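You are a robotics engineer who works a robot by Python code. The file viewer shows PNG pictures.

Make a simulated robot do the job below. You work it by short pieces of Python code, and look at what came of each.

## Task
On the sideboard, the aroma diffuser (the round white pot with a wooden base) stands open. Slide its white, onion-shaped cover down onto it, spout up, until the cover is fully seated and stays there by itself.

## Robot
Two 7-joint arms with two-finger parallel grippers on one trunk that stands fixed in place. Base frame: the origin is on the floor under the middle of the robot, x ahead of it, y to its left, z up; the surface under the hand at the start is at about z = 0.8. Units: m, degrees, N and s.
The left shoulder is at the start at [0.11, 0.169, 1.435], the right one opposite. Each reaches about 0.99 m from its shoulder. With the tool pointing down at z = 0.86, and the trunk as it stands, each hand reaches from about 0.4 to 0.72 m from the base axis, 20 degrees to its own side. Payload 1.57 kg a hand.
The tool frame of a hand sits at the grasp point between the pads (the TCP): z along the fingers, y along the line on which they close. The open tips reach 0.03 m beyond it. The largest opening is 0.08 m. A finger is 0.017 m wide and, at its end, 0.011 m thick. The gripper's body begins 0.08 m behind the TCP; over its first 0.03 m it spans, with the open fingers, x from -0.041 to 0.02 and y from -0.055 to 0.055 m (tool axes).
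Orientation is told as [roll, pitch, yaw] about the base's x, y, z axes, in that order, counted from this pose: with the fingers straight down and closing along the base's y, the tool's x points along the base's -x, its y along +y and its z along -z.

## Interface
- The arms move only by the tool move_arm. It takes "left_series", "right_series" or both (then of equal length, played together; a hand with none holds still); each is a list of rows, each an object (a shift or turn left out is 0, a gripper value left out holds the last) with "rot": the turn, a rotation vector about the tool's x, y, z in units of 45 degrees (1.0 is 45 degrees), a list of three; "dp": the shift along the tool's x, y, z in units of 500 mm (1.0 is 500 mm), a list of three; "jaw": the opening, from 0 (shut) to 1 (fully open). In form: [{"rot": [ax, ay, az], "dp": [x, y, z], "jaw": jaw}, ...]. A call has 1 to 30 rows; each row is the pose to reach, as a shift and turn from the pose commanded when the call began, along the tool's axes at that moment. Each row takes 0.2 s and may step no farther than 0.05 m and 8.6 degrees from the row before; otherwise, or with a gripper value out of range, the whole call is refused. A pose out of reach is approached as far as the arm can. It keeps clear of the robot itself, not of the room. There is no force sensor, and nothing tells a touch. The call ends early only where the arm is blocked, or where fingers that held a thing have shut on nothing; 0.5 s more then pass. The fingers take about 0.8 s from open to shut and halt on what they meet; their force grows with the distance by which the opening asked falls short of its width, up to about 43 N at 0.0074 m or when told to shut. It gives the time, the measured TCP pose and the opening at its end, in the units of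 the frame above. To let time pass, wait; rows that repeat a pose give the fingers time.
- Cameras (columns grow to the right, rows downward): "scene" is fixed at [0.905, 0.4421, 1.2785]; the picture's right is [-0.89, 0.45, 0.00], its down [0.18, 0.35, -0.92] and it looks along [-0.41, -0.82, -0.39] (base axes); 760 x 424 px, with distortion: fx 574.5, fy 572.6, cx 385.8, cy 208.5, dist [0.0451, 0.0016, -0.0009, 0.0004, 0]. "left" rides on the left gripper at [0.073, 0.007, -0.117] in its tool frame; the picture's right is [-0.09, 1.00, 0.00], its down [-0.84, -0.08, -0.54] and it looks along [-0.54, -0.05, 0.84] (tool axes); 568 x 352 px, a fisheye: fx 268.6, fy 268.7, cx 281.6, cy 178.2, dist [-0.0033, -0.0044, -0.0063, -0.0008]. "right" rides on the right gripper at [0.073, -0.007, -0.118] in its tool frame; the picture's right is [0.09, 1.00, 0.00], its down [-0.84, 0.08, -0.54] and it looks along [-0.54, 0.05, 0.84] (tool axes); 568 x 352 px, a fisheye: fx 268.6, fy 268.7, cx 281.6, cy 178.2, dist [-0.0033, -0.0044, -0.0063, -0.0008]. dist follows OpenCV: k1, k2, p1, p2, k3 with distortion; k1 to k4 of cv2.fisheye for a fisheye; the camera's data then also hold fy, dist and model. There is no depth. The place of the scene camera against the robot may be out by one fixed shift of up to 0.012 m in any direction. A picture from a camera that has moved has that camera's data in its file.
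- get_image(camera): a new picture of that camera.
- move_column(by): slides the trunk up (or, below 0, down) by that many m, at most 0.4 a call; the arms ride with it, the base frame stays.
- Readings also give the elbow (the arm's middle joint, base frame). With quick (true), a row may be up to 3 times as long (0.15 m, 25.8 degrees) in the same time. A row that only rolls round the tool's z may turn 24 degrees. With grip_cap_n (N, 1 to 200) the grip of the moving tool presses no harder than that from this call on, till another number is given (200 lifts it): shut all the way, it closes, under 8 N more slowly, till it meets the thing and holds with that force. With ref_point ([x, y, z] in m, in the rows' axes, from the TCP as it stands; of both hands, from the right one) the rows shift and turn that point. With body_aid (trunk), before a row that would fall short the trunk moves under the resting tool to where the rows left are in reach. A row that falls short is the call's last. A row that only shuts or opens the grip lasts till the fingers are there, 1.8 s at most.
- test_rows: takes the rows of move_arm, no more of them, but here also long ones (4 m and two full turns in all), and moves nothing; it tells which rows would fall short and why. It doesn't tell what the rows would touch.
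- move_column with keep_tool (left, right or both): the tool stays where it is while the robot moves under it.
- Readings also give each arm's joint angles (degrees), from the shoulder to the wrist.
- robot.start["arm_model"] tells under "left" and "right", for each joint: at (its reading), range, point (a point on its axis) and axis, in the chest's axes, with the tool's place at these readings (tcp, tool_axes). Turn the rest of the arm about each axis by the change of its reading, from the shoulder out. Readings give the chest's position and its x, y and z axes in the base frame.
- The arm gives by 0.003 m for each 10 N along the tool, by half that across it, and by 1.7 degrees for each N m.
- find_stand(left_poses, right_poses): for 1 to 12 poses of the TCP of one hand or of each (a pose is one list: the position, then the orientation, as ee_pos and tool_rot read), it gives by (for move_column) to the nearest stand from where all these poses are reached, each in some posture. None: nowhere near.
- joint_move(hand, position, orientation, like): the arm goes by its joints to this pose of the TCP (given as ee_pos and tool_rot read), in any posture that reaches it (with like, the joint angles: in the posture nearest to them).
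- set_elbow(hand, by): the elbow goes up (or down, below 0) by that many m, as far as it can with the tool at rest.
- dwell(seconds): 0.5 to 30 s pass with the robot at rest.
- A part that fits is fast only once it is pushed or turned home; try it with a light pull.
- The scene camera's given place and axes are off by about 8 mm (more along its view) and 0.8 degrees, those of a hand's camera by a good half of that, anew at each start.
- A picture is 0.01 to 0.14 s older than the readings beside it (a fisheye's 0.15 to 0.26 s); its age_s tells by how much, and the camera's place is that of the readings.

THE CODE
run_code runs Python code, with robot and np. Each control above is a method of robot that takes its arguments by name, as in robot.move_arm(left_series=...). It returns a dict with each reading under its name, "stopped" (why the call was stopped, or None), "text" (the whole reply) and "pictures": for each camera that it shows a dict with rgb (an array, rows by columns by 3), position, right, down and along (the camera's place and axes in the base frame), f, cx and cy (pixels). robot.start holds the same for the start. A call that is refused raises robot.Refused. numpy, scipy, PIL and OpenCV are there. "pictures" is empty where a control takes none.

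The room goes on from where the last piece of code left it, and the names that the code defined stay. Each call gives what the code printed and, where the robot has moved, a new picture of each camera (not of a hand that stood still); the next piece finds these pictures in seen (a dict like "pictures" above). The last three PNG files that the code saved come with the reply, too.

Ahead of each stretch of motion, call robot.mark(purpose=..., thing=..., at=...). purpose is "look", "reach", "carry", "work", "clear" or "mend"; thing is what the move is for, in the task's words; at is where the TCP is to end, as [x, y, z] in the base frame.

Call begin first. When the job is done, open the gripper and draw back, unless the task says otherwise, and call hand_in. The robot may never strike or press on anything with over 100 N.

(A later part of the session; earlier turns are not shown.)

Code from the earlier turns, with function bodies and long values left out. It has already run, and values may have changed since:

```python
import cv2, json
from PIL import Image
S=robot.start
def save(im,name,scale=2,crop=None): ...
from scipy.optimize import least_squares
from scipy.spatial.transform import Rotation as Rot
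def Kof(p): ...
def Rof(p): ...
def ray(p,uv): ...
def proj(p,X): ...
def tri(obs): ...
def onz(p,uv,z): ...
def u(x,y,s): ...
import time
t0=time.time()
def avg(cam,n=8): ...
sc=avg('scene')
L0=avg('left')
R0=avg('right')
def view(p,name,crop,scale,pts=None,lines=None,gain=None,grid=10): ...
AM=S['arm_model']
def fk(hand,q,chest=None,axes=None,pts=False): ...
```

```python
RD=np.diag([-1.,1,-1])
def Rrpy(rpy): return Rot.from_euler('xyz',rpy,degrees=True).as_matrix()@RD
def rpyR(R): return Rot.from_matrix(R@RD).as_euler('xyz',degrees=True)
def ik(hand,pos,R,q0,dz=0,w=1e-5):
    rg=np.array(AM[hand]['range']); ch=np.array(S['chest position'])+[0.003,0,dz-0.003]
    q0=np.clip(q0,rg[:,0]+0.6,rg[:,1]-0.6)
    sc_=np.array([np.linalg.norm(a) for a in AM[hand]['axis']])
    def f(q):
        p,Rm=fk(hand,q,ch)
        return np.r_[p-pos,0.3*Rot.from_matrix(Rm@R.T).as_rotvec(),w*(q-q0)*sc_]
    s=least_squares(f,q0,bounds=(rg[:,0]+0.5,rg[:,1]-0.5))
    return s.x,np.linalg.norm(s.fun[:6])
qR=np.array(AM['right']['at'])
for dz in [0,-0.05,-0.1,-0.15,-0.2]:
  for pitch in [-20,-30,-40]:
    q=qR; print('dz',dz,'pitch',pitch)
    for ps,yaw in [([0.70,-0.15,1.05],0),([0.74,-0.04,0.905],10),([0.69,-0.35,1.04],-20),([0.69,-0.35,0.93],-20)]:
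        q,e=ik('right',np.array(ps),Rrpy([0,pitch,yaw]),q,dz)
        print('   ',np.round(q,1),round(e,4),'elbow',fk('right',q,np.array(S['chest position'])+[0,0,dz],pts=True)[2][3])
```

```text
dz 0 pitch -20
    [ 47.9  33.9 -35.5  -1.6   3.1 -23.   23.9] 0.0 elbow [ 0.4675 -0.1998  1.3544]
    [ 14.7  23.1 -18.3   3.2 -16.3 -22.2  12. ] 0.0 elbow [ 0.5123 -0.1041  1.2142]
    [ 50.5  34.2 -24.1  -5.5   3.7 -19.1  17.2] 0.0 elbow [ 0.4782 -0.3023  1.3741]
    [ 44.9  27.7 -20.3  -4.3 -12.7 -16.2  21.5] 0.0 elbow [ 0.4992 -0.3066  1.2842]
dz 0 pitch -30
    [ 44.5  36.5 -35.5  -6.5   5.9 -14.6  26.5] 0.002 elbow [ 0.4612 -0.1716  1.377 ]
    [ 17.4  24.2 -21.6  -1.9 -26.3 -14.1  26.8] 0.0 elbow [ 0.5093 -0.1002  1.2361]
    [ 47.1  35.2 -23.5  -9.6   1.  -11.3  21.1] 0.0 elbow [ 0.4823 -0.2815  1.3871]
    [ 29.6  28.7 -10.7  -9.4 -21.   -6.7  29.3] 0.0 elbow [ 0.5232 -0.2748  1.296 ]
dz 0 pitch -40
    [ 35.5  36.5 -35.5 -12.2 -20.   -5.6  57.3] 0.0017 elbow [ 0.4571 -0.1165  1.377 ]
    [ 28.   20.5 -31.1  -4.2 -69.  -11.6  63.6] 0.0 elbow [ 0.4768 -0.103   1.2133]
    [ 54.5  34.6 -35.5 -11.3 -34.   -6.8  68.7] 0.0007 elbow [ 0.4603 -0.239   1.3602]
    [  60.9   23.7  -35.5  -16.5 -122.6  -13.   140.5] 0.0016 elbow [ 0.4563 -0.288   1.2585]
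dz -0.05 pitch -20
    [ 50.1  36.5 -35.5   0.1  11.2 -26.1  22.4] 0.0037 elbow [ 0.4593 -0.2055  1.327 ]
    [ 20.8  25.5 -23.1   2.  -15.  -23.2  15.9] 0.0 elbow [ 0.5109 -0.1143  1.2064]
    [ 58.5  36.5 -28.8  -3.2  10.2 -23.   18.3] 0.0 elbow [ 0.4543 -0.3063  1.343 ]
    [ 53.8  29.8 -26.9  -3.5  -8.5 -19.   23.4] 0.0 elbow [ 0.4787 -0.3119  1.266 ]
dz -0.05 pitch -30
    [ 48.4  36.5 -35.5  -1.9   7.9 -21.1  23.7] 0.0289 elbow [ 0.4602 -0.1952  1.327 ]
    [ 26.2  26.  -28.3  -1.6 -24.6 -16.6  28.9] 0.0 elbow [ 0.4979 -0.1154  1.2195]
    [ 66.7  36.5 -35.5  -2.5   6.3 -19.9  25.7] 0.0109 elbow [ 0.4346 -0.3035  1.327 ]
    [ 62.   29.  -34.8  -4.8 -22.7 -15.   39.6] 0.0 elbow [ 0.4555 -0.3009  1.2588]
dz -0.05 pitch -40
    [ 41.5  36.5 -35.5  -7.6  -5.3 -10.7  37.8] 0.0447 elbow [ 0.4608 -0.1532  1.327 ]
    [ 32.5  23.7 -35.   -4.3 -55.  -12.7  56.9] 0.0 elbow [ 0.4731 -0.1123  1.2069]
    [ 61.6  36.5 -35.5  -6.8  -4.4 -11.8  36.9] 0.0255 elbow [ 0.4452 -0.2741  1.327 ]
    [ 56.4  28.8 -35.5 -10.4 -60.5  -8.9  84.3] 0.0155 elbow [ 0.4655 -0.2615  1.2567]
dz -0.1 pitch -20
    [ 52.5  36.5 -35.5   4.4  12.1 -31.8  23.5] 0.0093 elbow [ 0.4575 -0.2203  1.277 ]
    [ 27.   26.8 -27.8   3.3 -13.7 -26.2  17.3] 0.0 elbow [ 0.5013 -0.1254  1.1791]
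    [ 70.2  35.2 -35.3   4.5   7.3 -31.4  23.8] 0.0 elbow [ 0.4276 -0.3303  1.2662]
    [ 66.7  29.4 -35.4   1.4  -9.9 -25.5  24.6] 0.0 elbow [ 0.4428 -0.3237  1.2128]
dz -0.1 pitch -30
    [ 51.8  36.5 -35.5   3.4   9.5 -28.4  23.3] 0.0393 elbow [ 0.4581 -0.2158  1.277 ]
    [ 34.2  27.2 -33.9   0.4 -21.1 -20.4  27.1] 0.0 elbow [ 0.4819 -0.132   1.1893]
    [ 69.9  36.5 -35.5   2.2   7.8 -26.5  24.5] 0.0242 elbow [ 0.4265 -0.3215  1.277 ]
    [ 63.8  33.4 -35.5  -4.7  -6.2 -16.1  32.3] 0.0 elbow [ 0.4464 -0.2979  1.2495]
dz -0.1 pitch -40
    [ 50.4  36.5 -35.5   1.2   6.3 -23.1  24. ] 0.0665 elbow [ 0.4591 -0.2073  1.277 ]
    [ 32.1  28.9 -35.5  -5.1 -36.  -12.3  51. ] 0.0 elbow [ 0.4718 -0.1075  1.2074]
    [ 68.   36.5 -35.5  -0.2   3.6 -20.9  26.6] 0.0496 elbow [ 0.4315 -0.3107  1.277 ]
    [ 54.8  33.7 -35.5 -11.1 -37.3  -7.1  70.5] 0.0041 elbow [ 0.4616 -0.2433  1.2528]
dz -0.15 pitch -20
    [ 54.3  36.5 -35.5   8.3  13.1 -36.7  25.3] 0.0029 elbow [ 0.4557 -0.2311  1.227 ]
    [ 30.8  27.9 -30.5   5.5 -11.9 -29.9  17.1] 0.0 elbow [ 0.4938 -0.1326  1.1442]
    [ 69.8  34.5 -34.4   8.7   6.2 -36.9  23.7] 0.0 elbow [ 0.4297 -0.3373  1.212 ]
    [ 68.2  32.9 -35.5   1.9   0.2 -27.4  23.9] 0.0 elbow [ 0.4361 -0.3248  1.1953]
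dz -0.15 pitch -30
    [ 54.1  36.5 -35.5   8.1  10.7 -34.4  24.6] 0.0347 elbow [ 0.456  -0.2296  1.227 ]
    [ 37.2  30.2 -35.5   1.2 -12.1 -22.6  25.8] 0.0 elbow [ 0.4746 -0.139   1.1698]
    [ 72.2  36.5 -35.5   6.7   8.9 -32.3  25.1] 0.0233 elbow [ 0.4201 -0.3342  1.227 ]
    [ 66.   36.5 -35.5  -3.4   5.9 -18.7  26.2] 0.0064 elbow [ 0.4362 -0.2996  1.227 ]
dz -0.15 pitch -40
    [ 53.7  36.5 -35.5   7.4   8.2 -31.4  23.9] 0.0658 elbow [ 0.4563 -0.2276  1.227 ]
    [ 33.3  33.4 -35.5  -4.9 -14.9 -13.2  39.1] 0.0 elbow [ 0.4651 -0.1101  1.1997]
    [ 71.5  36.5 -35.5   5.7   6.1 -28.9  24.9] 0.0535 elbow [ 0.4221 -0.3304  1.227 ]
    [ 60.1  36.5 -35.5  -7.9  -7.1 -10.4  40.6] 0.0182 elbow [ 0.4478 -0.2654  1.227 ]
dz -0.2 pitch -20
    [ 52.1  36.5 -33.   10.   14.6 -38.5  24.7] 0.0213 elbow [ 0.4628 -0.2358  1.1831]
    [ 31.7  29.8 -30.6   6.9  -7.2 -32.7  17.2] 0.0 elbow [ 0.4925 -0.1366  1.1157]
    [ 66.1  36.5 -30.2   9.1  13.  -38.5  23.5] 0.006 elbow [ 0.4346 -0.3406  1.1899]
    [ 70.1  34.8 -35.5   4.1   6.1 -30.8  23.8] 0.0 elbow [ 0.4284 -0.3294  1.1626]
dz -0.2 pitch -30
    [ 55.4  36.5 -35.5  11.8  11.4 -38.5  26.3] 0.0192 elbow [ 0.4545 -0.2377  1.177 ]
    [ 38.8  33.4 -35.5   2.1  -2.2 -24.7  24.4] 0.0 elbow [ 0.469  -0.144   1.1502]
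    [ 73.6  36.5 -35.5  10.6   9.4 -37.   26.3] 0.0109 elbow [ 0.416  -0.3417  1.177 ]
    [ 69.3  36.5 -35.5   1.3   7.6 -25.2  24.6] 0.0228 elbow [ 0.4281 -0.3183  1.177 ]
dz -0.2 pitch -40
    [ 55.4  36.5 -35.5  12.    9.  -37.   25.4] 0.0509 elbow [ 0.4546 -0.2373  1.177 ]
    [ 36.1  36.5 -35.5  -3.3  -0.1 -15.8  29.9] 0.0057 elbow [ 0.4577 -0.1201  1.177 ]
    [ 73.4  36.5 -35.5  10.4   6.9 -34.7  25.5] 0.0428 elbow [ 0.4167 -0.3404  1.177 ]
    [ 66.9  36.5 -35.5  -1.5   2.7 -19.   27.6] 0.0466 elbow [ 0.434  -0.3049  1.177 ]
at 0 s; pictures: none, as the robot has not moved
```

```python
def pose_of(r,hand): return np.array(r[hand+'_ee_pos']),Rrpy(r[hand+'_tool_rot'])
def finger_lines(pos,R,w):
    out=[]
    for s in (-1,1):
        y0=s*w/2;y1=s*(w/2+0.011);a=0.0085
        pts=[[a,y0,-0.06],[a,y0,0.03],[-a,y0,0.03],[-a,y0,-0.06],[-a,y0,0.03],[-a,y1,0.03],[a,y1,0.03],[a,y0,0.03]]
        pts=np.array(pts); pp=np.concatenate([np.linspace(pts[i],pts[i+1],10) for i in range(len(pts)-1)])
        out.append(pp@R.T+pos)
    return out
pR,RR=pose_of(S,'right');pL,RL=pose_of(S,'left')
view(R0,'a.png',(70,120,460,352),4,lines=[proj(R0,l) for l in finger_lines(pR,RR,0.08)],grid=20,gain=(0,150))
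view(L0,'b.png',(100,120,490,352),4,lines=[proj(L0,l) for l in finger_lines(pL,RL,0.08)],grid=20,gain=(0,150))
view(sc,'c.png',(280,0,470,290),4,lines=[proj(sc,l) for l in finger_lines(pL,RL,0.08)+finger_lines(pR,RR,0.08)],grid=20)
print((R0['position']-pR)@RR,(L0['position']-pL)@RL); print(RR.T@Rof(R0)); print(RL.T@Rof(L0)); print(S['right_ee_pos'],S['right_tool_rot'])
```

```text
[ 0.0732 -0.0065 -0.1181] [ 0.0727  0.0067 -0.1183]
[[ 0.0943 -0.8372 -0.5387]
 [ 0.9955  0.0792  0.0512]
 [-0.0002 -0.5412  0.8409]]
[[-0.0903 -0.838  -0.5382]
 [ 0.9959 -0.0755 -0.0496]
 [ 0.0009 -0.5405  0.8413]]
[0.6125, -0.3662, 1.1783] [0.1, 0.0, 0.0]
at 0 s; pictures: a.png, b.png, c.png
```

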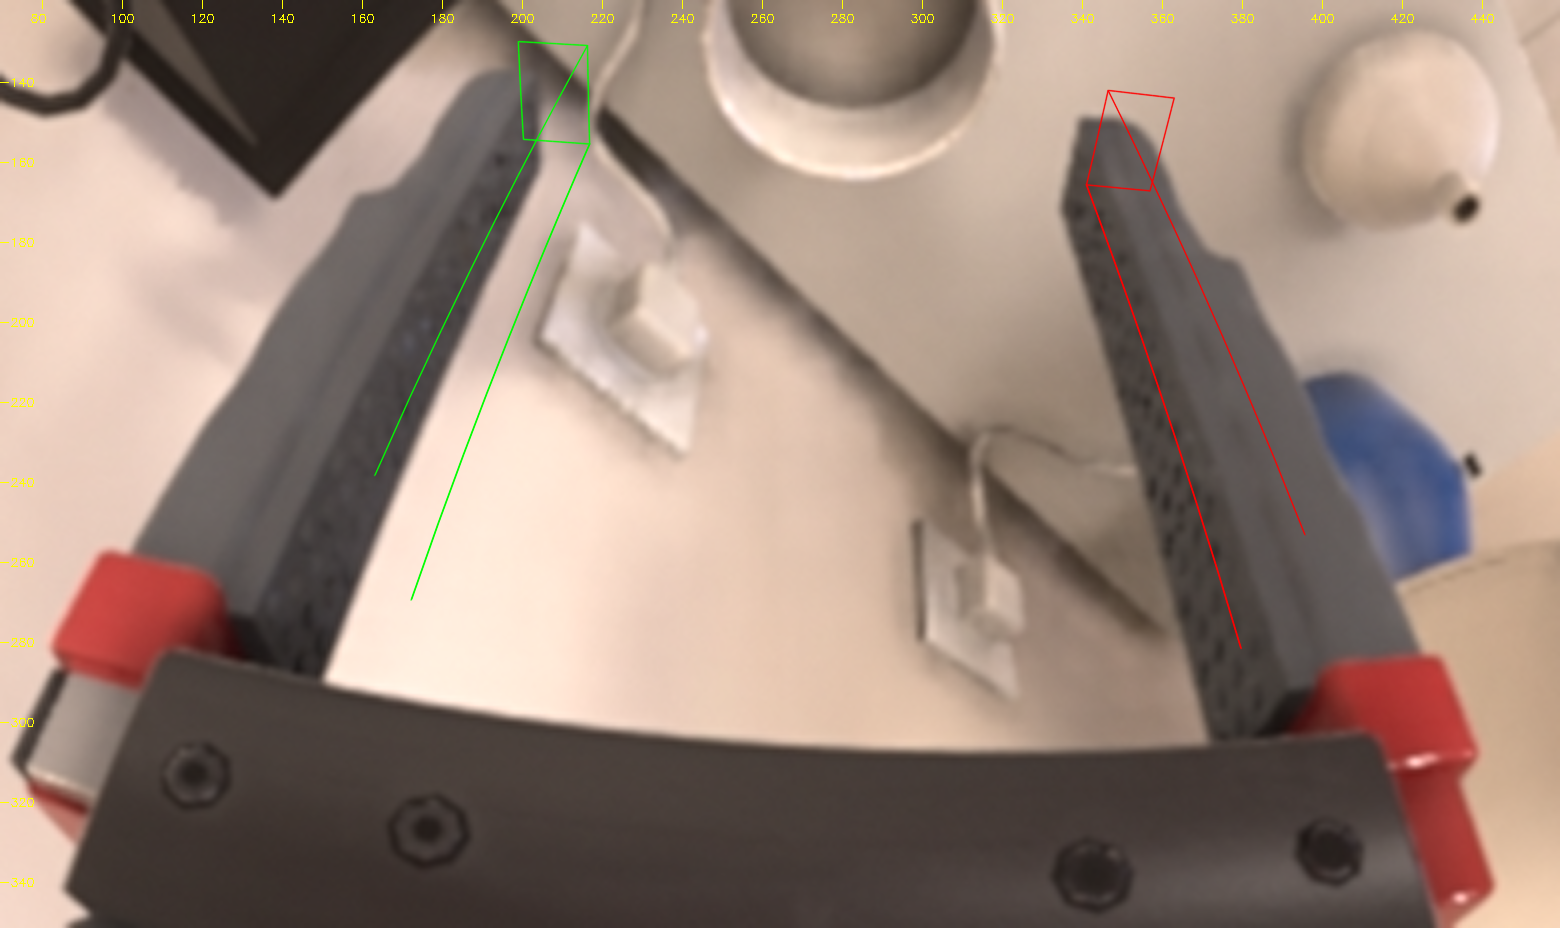

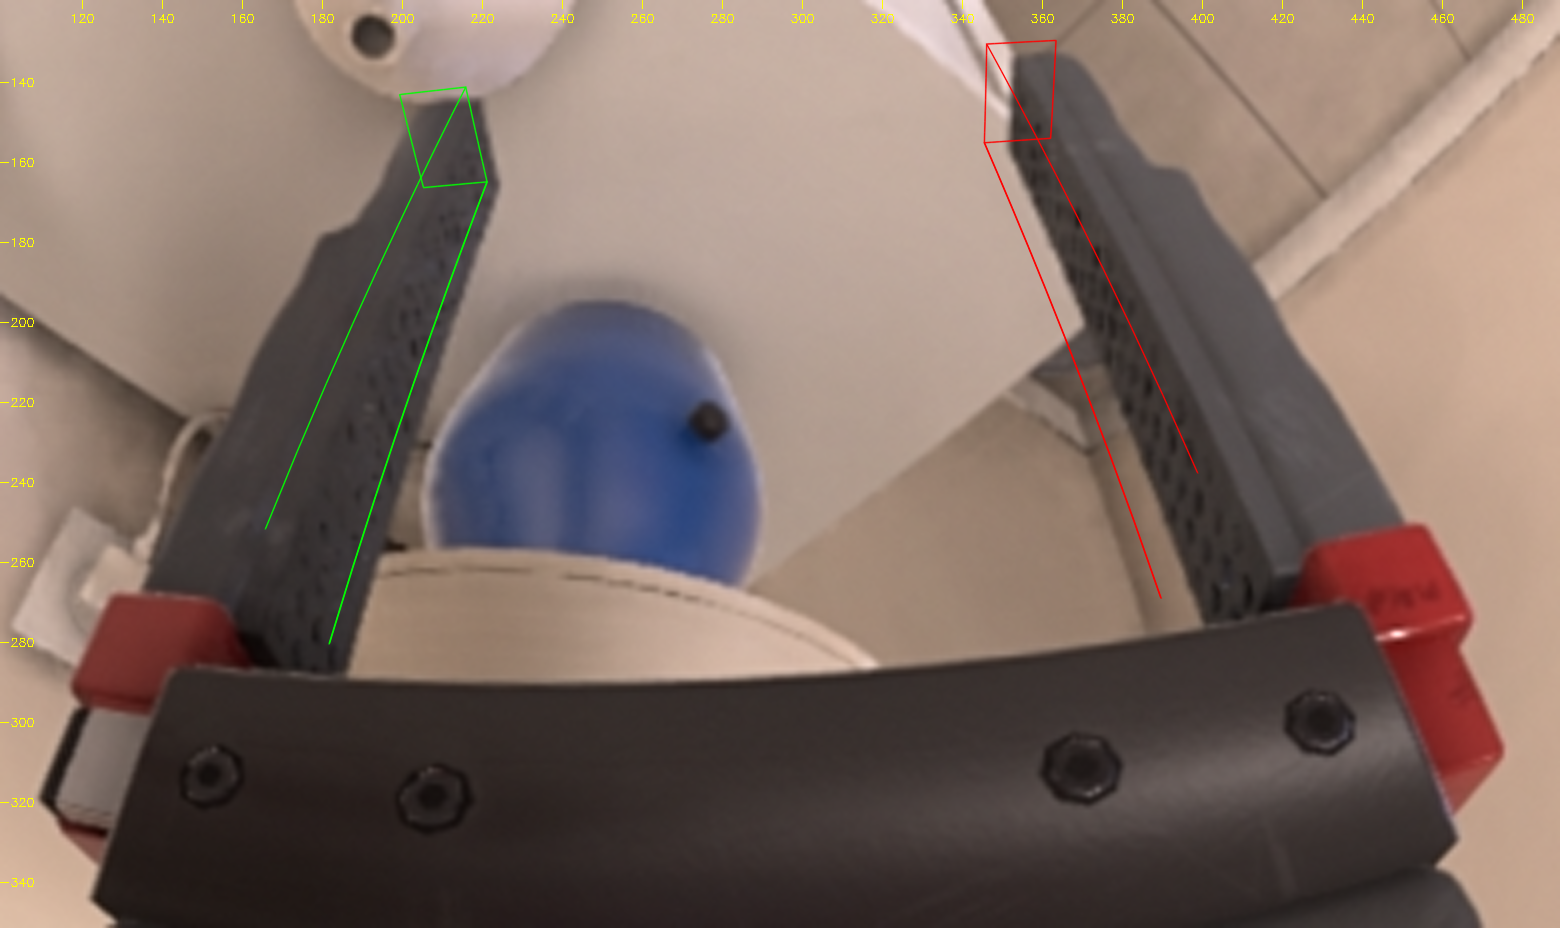

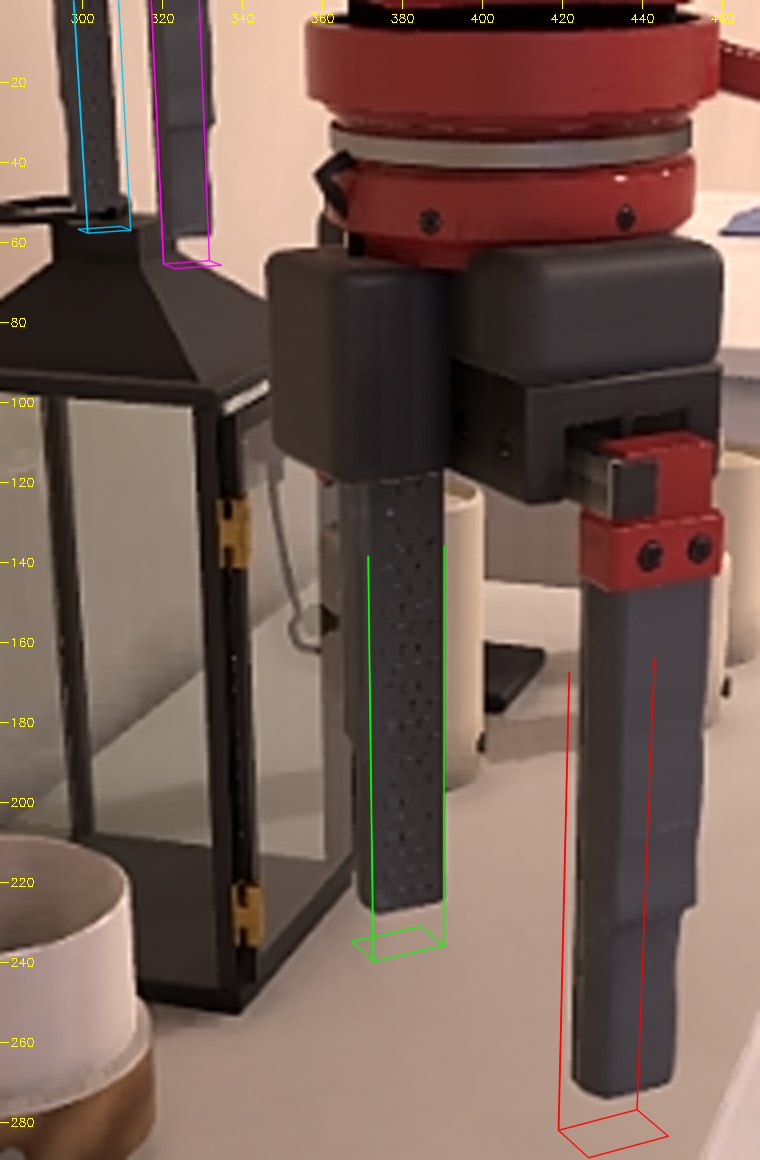

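```python
from scipy.spatial.transform import Slerp
from scipy.interpolate import CubicSpline, PchipInterpolator
cmd={'right':pose_of(S,'right'),'left':pose_of(S,'left')}
def rows(hand,poses,jaws=None):
    p0,R0_=cmd[hand];out=[]
    for i,(p,R) in enumerate(poses):
        r={'dp':list(map(float,R0_.T@(np.array(p)-p0)/0.5)),'rot':list(map(float,Rot.from_matrix(R0_.T@R).as_rotvec(degrees=True)/45))}
        if jaws is not None: r['jaw']=float(jaws[i] if hasattr(jaws,'__len__') else jaws)
        out.append(r)
    return out
Lpark=(np.array([0.62,0.18,1.09]),Rrpy([0,0,-20]))
for pitch in [-15,-20,-25,-30,-35]:
    W=[([0.68,-0.2,1.1],Rrpy([0,pitch/2,3])),([0.72,-0.05,0.99],Rrpy([0,pitch,5])),([0.742,-0.041,0.905],Rrpy([0,pitch,5])),([0.73,-0.1,1.0],Rrpy([0,pitch,0])),([0.69,-0.35,1.04],Rrpy([0,pitch,-30])),([0.69,-0.35,0.925],Rrpy([0,pitch,-30]))]
    r=robot.test_rows(right_series=rows('right',W),left_series=rows('left',[Lpark]*len(W)))
    print(pitch,r['text'])
```

```text
-15 left hand would fall short: row 1, 2, 3, 4, 5, 6 (row 1: joint 3, 6 at its end (1 is at the shoulder); short by 0.031 m and 5.0 degrees; no clear posture reaches the last pose from here; it does with the tool turned by [-14.0, 5.0, 0.0] degrees about the base axes; with body_aid the robot looks for a place from which the rows are in reach)
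-20 left hand would fall short: row 1, 2, 3, 4, 5, 6 (row 1: joint 3, 6 at its end (1 is at the shoulder); short by 0.031 m and 5.0 degrees; no clear posture reaches the last pose from here; it does with the tool turned by [-14.0, 5.0, 0.0] degrees about the base axes; with body_aid the robot looks for a place from which the rows are in reach)
-25 left hand would fall short: row 1, 2, 3, 4, 5, 6 (row 1: joint 3, 6 at its end (1 is at the shoulder); short by 0.031 m and 5.0 degrees; no clear posture reaches the last pose from here; it does with the tool turned by [-14.0, 5.0, 0.0] degrees about the base axes; with body_aid the robot looks for a place from which the rows are in reach)
right hand would fall short: row 1, 2, 3, 4, 5 (row 1: joint 3, 6 at its end (1 is at the shoulder); short by 0.093 m and 6.0 degrees; another posture of the arm reaches the last pose; with body_aid the robot looks for a place from which the rows are in reach)
-30 left hand would fall short: row 1, 2, 3, 4, 5, 6 (row 1: joint 3, 6 at its end (1 is at the shoulder); short by 0.031 m and 5.0 degrees; no clear posture reaches the last pose from here; it does with the tool turned by [-14.0, 5.0, 0.0] degrees about the base axes; with body_aid the robot looks for a place from which the rows are in reach)
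right hand would fall short: row 1, 2, 3, 4, 5, 6 (row 1: joint 3, 6 at its end (1 is at the shoulder); short by 0.112 m and 10.0 degrees; another posture of the arm reaches the last pose; with body_aid the robot looks for a place from which the rows are in reach)
-35 left hand would fall short: row 1, 2, 3, 4, 5, 6 (row 1: joint 3, 6 at its end (1 is at the shoulder); short by 0.031 m and 5.0 degrees; no clear posture reaches the last pose from here; it does with the tool turned by [-14.0, 5.0, 0.0] degrees about the base axes; with body_aid the robot looks for a place from which the rows are in reach)
right hand would fall short: row 1, 2, 3, 4, 5, 6 (row 1: joint 3, 6 at its end (1 is at the shoulder); short by 0.124 m and 12.0 degrees; another posture of the arm reaches the last pose; with body_aid the robot looks for a place from which the rows are in reach)
at 0 s; pictures: scene
```

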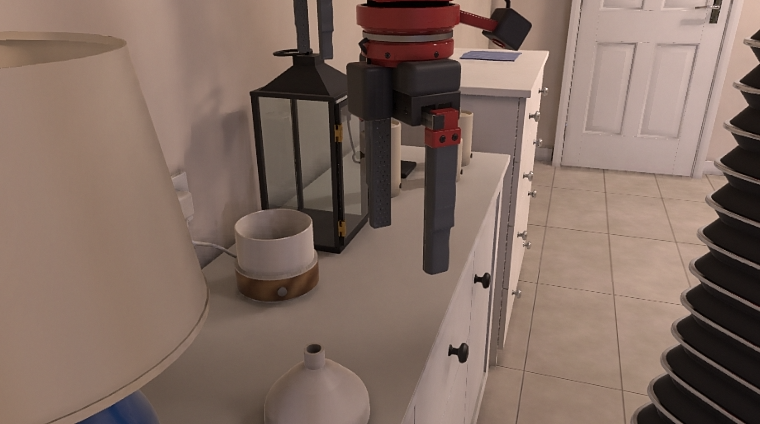

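```python
Lpark=(np.array([0.705,0.20,1.09]),Rrpy([0,0,-15]))
for pitch in [-15,-20,-25,-30]:
  for yawp in [-20,-35]:
    W=[([0.69,-0.22,1.1],Rrpy([0,pitch*0.4,0])),([0.735,-0.05,0.99],Rrpy([0,pitch,5])),([0.742,-0.041,0.90],Rrpy([0,pitch,5])),([0.742,-0.1,1.0],Rrpy([0,pitch,0])),([0.685,-0.35,1.04],Rrpy([0,pitch,yawp])),([0.685,-0.35,0.92],Rrpy([0,pitch,yawp]))]
    r=robot.test_rows(right_series=rows('right',W),left_series=rows('left',[Lpark]*len(W)))
    print(pitch,yawp,r['text'])
    q=qR
    for p,R in W:
        q,e=ik('right',np.array(p),R,q); print('    ',np.round(q,1),round(e,4))
print(r.keys())
```

```text
-15 -20 every row is in reach
     [ 50.5  32.5 -30.4   4.2   5.6 -34.8  12. ] 0.0
     [ 23.7  25.7 -25.1   4.8 -14.9 -28.8  18.5] 0.0
     [  3.9  21.8 -10.5   7.5 -11.1 -27.4   9.3] 0.0
     [ 27.7  27.  -24.5   3.5 -11.9 -28.1  19.9] 0.0
     [ 62.7  30.8 -31.9   1.1  -3.3 -27.2  21.4] 0.0
     [ 54.6  24.1 -26.4   0.9 -19.1 -23.   19.8] 0.0
-15 -35 every row is in reach
     [ 50.5  32.5 -30.4   4.2   5.6 -34.8  12. ] 0.0
     [ 23.7  25.7 -25.1   4.8 -14.9 -28.8  18.5] 0.0
     [  3.9  21.8 -10.5   7.5 -11.1 -27.4   9.3] 0.0
     [ 27.7  27.  -24.5   3.5 -11.9 -28.1  19.9] 0.0
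     [ 59.1  31.3 -30.8   0.4  -5.8 -27.2  38.2] 0.0
     [ 51.   24.5 -25.4   0.5 -22.  -23.2  37.7] 0.0
-20 -20 right hand would fall short: row 5, 6 (row 5: joint 2, 3 at its end (1 is at the shoulder); short by 0.195 m and 15.0 degrees; another posture of the arm reaches the last pose; with body_aid the robot looks for a place from which the rows are in reach)
     [ 52.9  32.7 -32.    4.    5.9 -33.9  12.9] 0.0
     [ 29.2  25.5 -29.5   3.6 -19.2 -26.2  22.9] 0.0
     [ 15.   21.5 -19.3   5.5 -20.9 -24.1  16.1] 0.0
     [ 34.4  26.1 -30.    3.5 -18.1 -26.5  23.8] 0.0
     [ 67.2  31.1 -35.5   0.5  -5.2 -24.9  24.9] 0.0
     [ 58.5  23.9 -29.7  -0.5 -24.5 -20.3  25.7] 0.0
-20 -35 right hand would fall short: row 5, 6 (row 5: joint 2, 3 at its end (1 is at the shoulder); short by 0.194 m and 26.0 degrees; another posture of the arm reaches the last pose; with body_aid the robot looks for a place from which the rows are in reach)
     [ 52.9  32.7 -32.    4.    5.9 -33.9  12.9] 0.0
     [ 29.2  25.5 -29.5   3.6 -19.2 -26.2  22.9] 0.0
     [ 15.   21.5 -19.3   5.5 -20.9 -24.1  16.1] 0.0
     [ 34.4  26.1 -30.    3.5 -18.1 -26.5  23.8] 0.0
     [ 64.3  30.8 -35.5   0.6 -11.1 -26.1  42.8] 0.0
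     [ 55.6  23.7 -29.7  -0.3 -30.6 -21.6  44.9] 0.0
-25 -20 every row is in reach
     [ 55.3  33.  -33.5   3.9   6.2 -33.1  13.8] 0.0
     [ 33.4  25.3 -33.    2.4 -24.3 -23.7  27.8] 0.0
     [ 20.8  21.1 -23.9   3.9 -28.7 -21.2  22.3] 0.0
     [ 38.8  25.7 -33.7   2.6 -23.6 -24.3  28.3] 0.0
     [ 65.9  33.4 -35.5  -2.7  -1.6 -20.   27.2] 0.0
     [ 57.1  25.1 -29.8  -3.5 -28.3 -15.9  34.5] 0.0
-25 -35 every row is in reach
     [ 55.3  33.  -33.5   3.9   6.2 -33.1  13.8] 0.0
     [ 33.4  25.3 -33.    2.4 -24.3 -23.7  27.8] 0.0
     [ 20.8  21.1 -23.9   3.9 -28.7 -21.2  22.3] 0.0
     [ 38.8  25.7 -33.7   2.6 -23.6 -24.3  28.3] 0.0
     [ 62.1  33.1 -35.5  -2.6  -9.6 -21.6  47.8] 0.0
     [ 53.9  24.7 -30.1  -3.3 -36.6 -17.8  56.3] 0.0
-30 -20 every row is in reach
     [ 57.5  33.2 -35.    3.8   6.5 -32.2  14.6] 0.0
     [ 35.9  25.4 -35.5   0.6 -29.3 -20.8  34.4] 0.0
     [ 24.   20.9 -26.8   1.9 -37.  -18.2  30.8] 0.0
     [ 40.3  26.6 -35.5   0.1 -26.4 -20.7  35.5] 0.0
     [ 64.   34.7 -35.5  -5.3  -1.3 -15.7  30.3] 0.0
     [ 58.4  24.7 -32.3  -5.4 -41.4 -13.1  49.3] 0.0
-30 -35 every row is in reach
     [ 57.5  33.2 -35.    3.8   6.5 -32.2  14.6] 0.0
     [ 35.9  25.4 -35.5   0.6 -29.3 -20.8  34.4] 0.0
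     [ 24.   20.9 -26.8   1.9 -37.  -18.2  30.8] 0.0
     [ 40.3  26.6 -35.5   0.1 -26.4 -20.7  35.5] 0.0
     [ 59.1  34.3 -35.5  -5.4 -12.3 -17.7  54.4] 0.0
     [ 54.4  24.4 -32.2  -5.5 -49.8 -15.8  71.7] 0.0
dict_keys(['stopped', 'text', 'every row is in reach', 'pictures'])
at 0 s; pictures: scene
```

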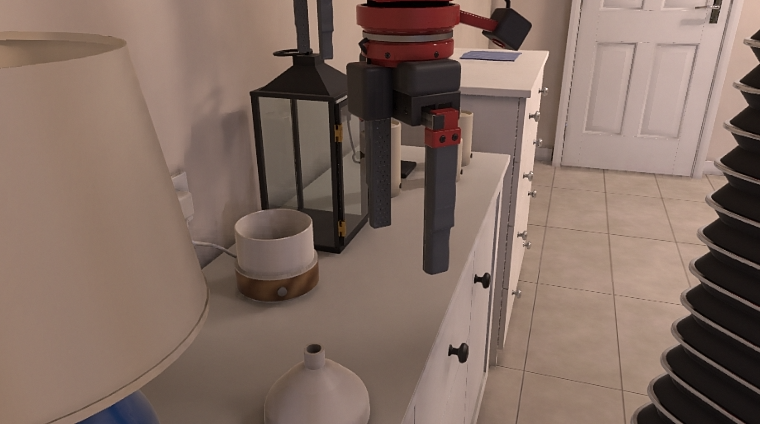

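```python
def path(hand,W,n,start=None,ease=True):
    p0,R0_=cmd[hand] if start is None else start
    Ps=np.array([p0]+[np.array(w[0],float) for w in W]); Rs=Rot.from_matrix(np.array([R0_]+[w[1] for w in W]))
    d=np.linalg.norm(np.diff(Ps,axis=0),axis=1)+0.05*(Rs[:-1].inv()*Rs[1:]).magnitude()+1e-6
    s=np.r_[0,np.cumsum(d)];s/=s[-1]
    cs=PchipInterpolator(s,Ps); sl=Slerp(s,Rs)
    t=np.arange(1,n+1)/n
    if ease: t=0.35*t+0.65*(3*t*t-2*t**3)
    t=np.clip(t,0,1)
    return [(cs(x),sl(x).as_matrix()) for x in t]
RG=Rrpy([0,-17,-12])
pre=np.array([0.733,-0.042,0.985])
PR=path('right',[([0.69,-0.23,1.115],Rrpy([0,-7,-5])),(pre,RG)],16)
PL=path('left',[Lpark],8); PL=PL+[PL[-1]]*8
print(max(np.linalg.norm(PR[i+1][0]-PR[i][0]) for i in range(15)))
rest=[([0.738,-0.04,0.90],RG),([0.745,-0.035,0.90],RG),([0.738,-0.06,0.96],RG),([0.725,-0.15,1.02],RG),([0.70,-0.27,1.04],RG),([0.685,-0.35,1.04],RG),([0.685,-0.35,0.98],RG),([0.685,-0.35,0.92],RG)]
r=robot.test_rows(right_series=rows('right',PR+rest),left_series=rows('left',PL+[PL[-1]]*len(rest))); print(r['text'])
q=qR
for p,R in PR+rest:
    q,e=ik('right',np.array(p),R,q); print('    ',np.round(p,3),np.round(q,1),round(e,4),fk('right',q,pts=True)[2][[3,5]].ravel())
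# lamp shade check
for uv in [(208,290),(126,42)]:
    d=ray(sc,uv); print(d, [sc['position']+d*t for t in (0.4,0.5,0.6)])
for uv in [u(700,772,3),u(950,858,3)]: print([onz(L0,uv,z) for z in (1.0,1.05)])
print([onz(R0,u(1395,768,3),z) for z in (1.0,1.05)])
```

```text
0.03247827205351796
right hand would fall short: row 21, 22, 23 (row 21: joint 2, 3 at its end (1 is at the shoulder); short by 0.094 m and 0.0 degrees; another posture of the arm reaches the last pose; with body_aid the robot looks for a place from which the rows are in reach)
     [ 0.619 -0.357  1.175] [ 68.6  36.5 -29.9   4.4  19.4 -38.5  -1. ] 0.013 [ 0.4268 -0.3563  1.3905  0.618  -0.3607  1.382 ]
     [ 0.629 -0.343  1.169] [ 67.2  36.5 -30.1   4.6  19.2 -38.5   1.4] 0.0055 [ 0.4315 -0.3466  1.39    0.6229 -0.3446  1.3827]
     [ 0.641 -0.326  1.162] [ 64.9  36.4 -30.2   4.5  18.4 -38.1   4.1] 0.0 [ 0.4385 -0.3339  1.3886  0.6297 -0.3253  1.3799]
     [ 0.654 -0.305  1.153] [ 61.9  35.8 -30.2   4.4  16.3 -37.5   6.8] 0.0 [ 0.4482 -0.3193  1.3825  0.6387 -0.3044  1.3706]
     [ 0.667 -0.282  1.142] [ 58.5  35.1 -30.1   4.3  13.7 -36.7   9.7] 0.0 [ 0.458  -0.3026  1.3752  0.6476 -0.2809  1.3594]
     [ 0.679 -0.257  1.129] [ 55.2  34.3 -30.2   4.2  10.9 -35.8  12.9] 0.0 [ 0.4671 -0.2843  1.3669  0.6553 -0.2555  1.3465]
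     [ 0.69  -0.231  1.116] [ 52.   33.5 -30.4   4.1   7.9 -34.9  16.4] 0.0 [ 0.4745 -0.265   1.3579  0.6607 -0.2287  1.332 ]
     [ 0.699 -0.204  1.1  ] [ 48.8  32.7 -30.7   3.9   4.4 -33.9  20. ] 0.0 [ 0.4807 -0.2443  1.3483  0.6644 -0.2007  1.316 ]
     [ 0.707 -0.177  1.084] [ 45.1  31.7 -30.6   3.7   0.5 -32.8  23.6] 0.0 [ 0.4869 -0.2226  1.3375  0.6677 -0.1726  1.2988]
     [ 0.715 -0.151  1.067] [ 41.   30.7 -30.3   3.6  -3.6 -31.8  26.9] 0.0 [ 0.4925 -0.2003  1.3258  0.6703 -0.145   1.2808]
     [ 0.721 -0.126  1.05 ] [ 36.8  29.6 -29.6   3.5  -7.6 -30.9  30. ] 0.0 [ 0.4972 -0.1783  1.3134  0.672  -0.1187  1.2626]
     [ 0.726 -0.103  1.033] [ 32.7  28.6 -28.8   3.6 -11.4 -30.1  32.8] 0.0 [ 0.5005 -0.1571  1.3008  0.6726 -0.0942  1.2448]
     [ 0.729 -0.083  1.017] [ 28.8  27.6 -27.8   3.6 -14.7 -29.5  35.3] 0.0 [ 0.5026 -0.1376  1.2886  0.6722 -0.0724  1.2283]
     [ 0.731 -0.065  1.004] [ 25.4  26.8 -26.9   3.8 -17.5 -28.9  37.3] 0.0 [ 0.5034 -0.1205  1.2775  0.6712 -0.0537  1.2137]
     [ 0.733 -0.051  0.993] [ 22.5  26.2 -26.    3.9 -19.5 -28.5  38.8] 0.0 [ 0.5033 -0.1068  1.2682  0.6698 -0.039   1.2019]
     [ 0.733 -0.042  0.985] [ 20.5  25.7 -25.3   4.  -20.9 -28.2  39.8] 0.0 [ 0.503  -0.0972  1.2616  0.6685 -0.0289  1.1936]
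     [ 0.738 -0.04   0.9  ] [  5.6  21.9 -14.    6.5 -20.2 -26.5  32.1] 0.0 [ 0.5053 -0.0712  1.1888  0.6735 -0.0269  1.1086]
     [ 0.745 -0.035  0.9  ] [ -6.5  21.6  -4.9   8.4 -11.8 -27.8  26.7] 0.0006 [ 0.5033 -0.056   1.1748  0.6798 -0.0221  1.1087]
     [ 0.738 -0.06   0.96 ] [ -3.4  18.9  -6.7  18.2 -16.  -37.9  17.2] 0.0 [ 0.4862 -0.0646  1.1329  0.6735 -0.0469  1.1686]
     [ 0.725 -0.15   1.02 ] [ 28.7  18.5 -29.2  17.6 -42.9 -38.5   5.1] 0.0 [ 0.4754 -0.1149  1.1845  0.6605 -0.1369  1.2286]
     [ 0.7  -0.27  1.04] [ 48.2  17.6 -35.5  17.2 -47.7 -38.5  -7.2] 0.0024 [ 0.4615 -0.1949  1.2031  0.6373 -0.2568  1.2472]
     [ 0.685 -0.35   1.04 ] [ 58.   17.9 -35.5  16.8 -43.4 -38.5 -13.4] 0.0004 [ 0.4526 -0.2559  1.2056  0.6208 -0.3369  1.2484]
     [ 0.685 -0.35   0.98 ] [ 56.1  15.6 -33.   16.5 -43.3 -35.7 -15.3] 0.0 [ 0.4505 -0.25    1.1735  0.6205 -0.3369  1.1886]
     [ 0.685 -0.35   0.92 ] [ 53.4  14.4 -28.8  15.7 -38.2 -32.9 -14.7] 0.0 [ 0.4485 -0.2537  1.1413  0.6205 -0.3369  1.1286]
[-0.1065 -0.8627 -0.4943] [array([0.8624, 0.097 , 1.0808]), array([0.8518, 0.0107, 1.0314]), array([ 0.8411, -0.0755,  0.9819])]
[-0.0565 -0.992  -0.1127] [array([0.8824, 0.0453, 1.2334]), array([ 0.8767, -0.0539,  1.2221]), array([ 0.8711, -0.1531,  1.2109])]
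[array([0.875 , 0.0078, 1.    ]), array([0.8178, 0.0269, 1.05  ])]
[array([0.9449, 0.1071, 1.    ]), array([0.871 , 0.1025, 1.05  ])]
[array([0.8877, 0.0511, 1.    ]), array([ 0.8289, -0.0204,  1.05  ])]
at 0 s; pictures: scene
```

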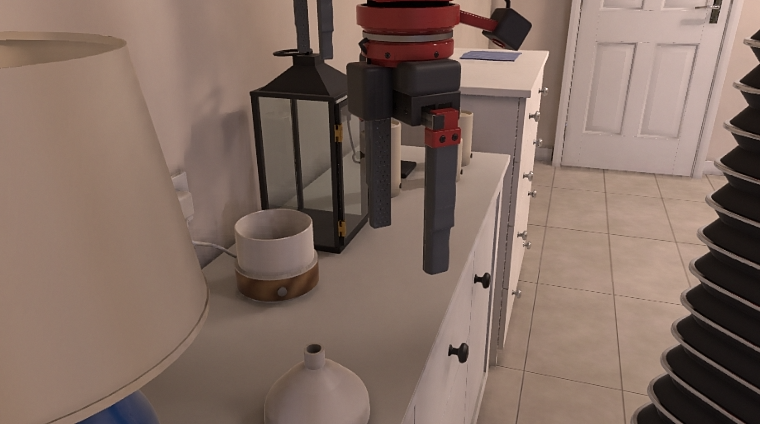

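```python
for pitch in [-22,-25,-28]:
  for yg,yp in [(5,-20),(0,-25),(10,-25)]:
    RG=Rrpy([0,pitch,yg]);RP=Rrpy([0,pitch,yp])
    pre=np.array([0.73,-0.042,0.975])
    PR=path('right',[([0.695,-0.23,1.115],Rrpy([0,pitch*0.35,yg/2])),(pre,RG)],12)
    PL=path('left',[Lpark],6); PL=PL+[PL[-1]]*6
    out=[]
    for gx in (0.735,0.745):
        g=np.array([gx,-0.04,0.90])
        rest=[(g,RG)]+path('right',[(g+[0,0,0.03],RG),([0.73,-0.15,1.01],Rrpy([0,pitch,yg-10])),([0.685,-0.35,1.03],RP)],13,start=(g,RG))+[([0.685,-0.35,0.98],RP),([0.685,-0.35,0.92],RP),([0.675,-0.33,1.02],RP)]
        r=robot.test_rows(right_series=rows('right',PR+rest),left_series=rows('left',PL+[PL[-1]]*len(rest))); out.append(r['text'][:130])
    print(pitch,yg,yp,out)
```

```text
-22 5 -20 ['right hand would fall short: row 19, 20, 21, 22, 23, 24, 25, 26, 27, 28, 29 (row 19: joint 2, 3 at its end (1 is at the shoulder);', 'right hand would fall short: row 19, 20, 21, 22, 23, 24, 25, 26, 27, 28, 29 (row 19: joint 2, 3 at its end (1 is at the shoulder);']
-22 0 -25 ['right hand would fall short: row 19, 20, 21, 22, 23, 24, 25, 26, 27, 28, 29 (row 19: joint 2, 3 at its end (1 is at the shoulder);', 'right hand would fall short: row 19, 20, 21, 22, 23, 24, 25, 26, 27, 28, 29 (row 19: joint 2, 3 at its end (1 is at the shoulder);']
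-22 10 -25 ['right hand would fall short: row 18, 19, 20, 21, 22, 23, 24, 25, 26, 27, 28, 29 (row 18: joint 2, 3 at its end (1 is at the should', 'right hand would fall short: row 19, 20, 21, 22, 23, 24, 25, 26, 27, 28, 29 (row 19: joint 2, 3 at its end (1 is at the shoulder);']
-25 5 -20 ['every row is in reach', 'every row is in reach']
-25 0 -25 ['every row is in reach', 'every row is in reach']
-25 10 -25 ['every row is in reach', 'every row is in reach']
-28 5 -20 ['every row is in reach', 'every row is in reach']
-28 0 -25 ['every row is in reach', 'every row is in reach']
-28 10 -25 ['every row is in reach', 'every row is in reach']
at 0 s; pictures: scene
```

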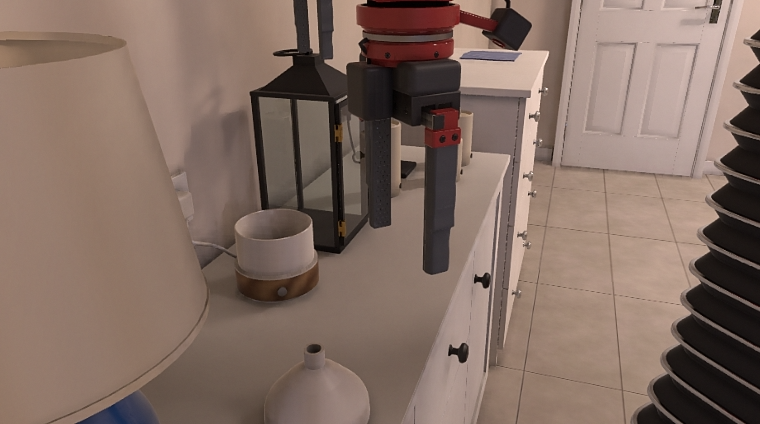

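```python
pitch=-28
RG=Rrpy([0,pitch,0]);RP=Rrpy([0,pitch,-25])
pre=np.array([0.73,-0.043,0.97])
PR=path('right',[([0.695,-0.23,1.115],Rrpy([0,pitch*0.35,0])),(pre,RG)],15)
PL=path('left',[Lpark],8); PL=PL+[PL[-1]]*7
r=robot.test_rows(right_series=rows('right',PR),left_series=rows('left',PL)); print(r['text'])
V=[dict(r=S,scene=sc,left=L0,right=R0)]
def snap(r,n=6):
    v=dict(r=r,scene=avg('scene',n),left=avg('left',n),right=avg('right',n)); V.append(v); return v
if 'every row' in r['text']:
    robot.mark(purpose='reach',thing='white onion-shaped cover',at=pre.tolist())
    r=robot.move_arm(right_series=rows('right',PR),left_series=rows('left',PL)); print(r['text'])
    cmd['right']=PR[-1];cmd['left']=PL[-1]; r1=r
```

```text
every row is in reach
t: 4.7
left_ee_pos: [0.7024, 0.1985, 1.0914]
left_tool_rot: [-0.1, 0.1, -14.8]
left_grip_width: 0.0801
left_joint angles: [34.1, 33.1, -20.8, 2.6, 6.6, -35.8, -5.9]
left_elbow: [0.5054, 0.2308, 1.3399]
right_ee_pos: [0.7293, -0.0436, 0.9716]
right_tool_rot: [0.0, -27.8, 0.0]
right_grip_width: 0.0801
right_joint angles: [20.9, 15.0, -29.6, 14.7, -45.8, -29.0, 7.6]
right_elbow: [0.4188, -0.0685, 1.1514]
left joints allow a turn about the tool's z of: [160.0, -180.0]
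right joints allow a turn about the tool's z of: [160.0, -190.0]
trunk travel left (down, up): [-0.749, 0.141]
chest position: [0.0041, 0.0012, 1.349]
chest axes: [[1.0, 0.0, -0.0033], [0.0, 1.0, -0.0005], [0.0033, 0.0005, 1.0]]
at 5 s; pictures: scene, right, left
```

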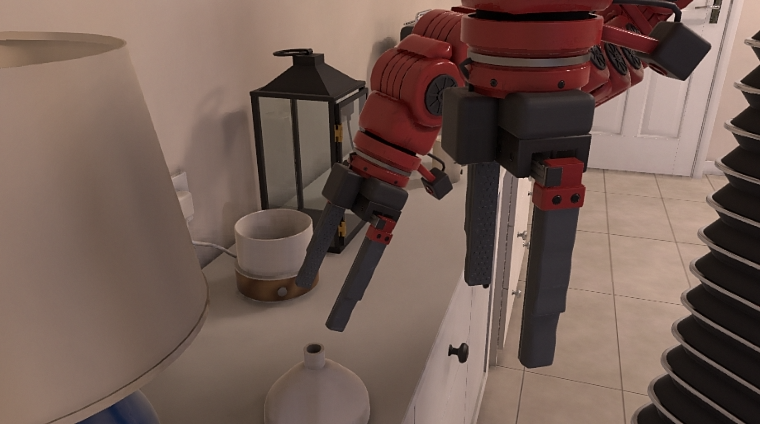

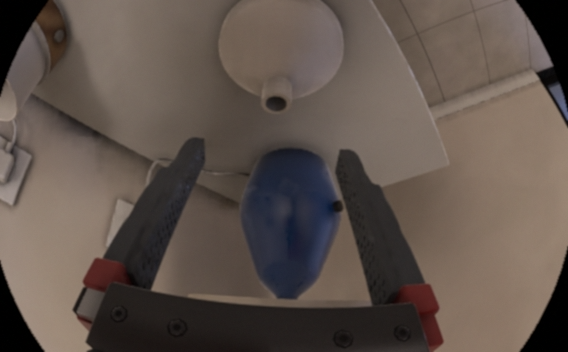

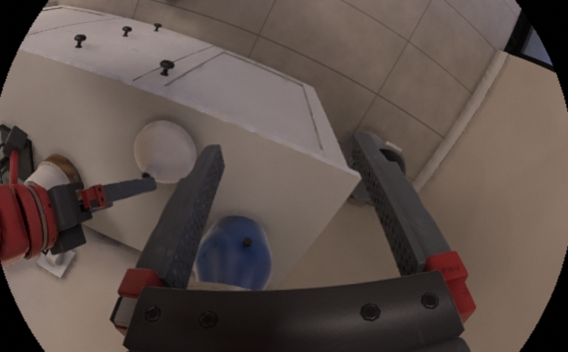

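```python
v1=snap(r1)
view(v1['right'],'a.png',(170,0,380,185),6)
view(v1['scene'],'b.png',(260,200,410,424),5)
view(v1['left'],'c.png',(10,100,260,260),6)
```

```text
at 5 s; pictures: a.png, b.png, c.png
```

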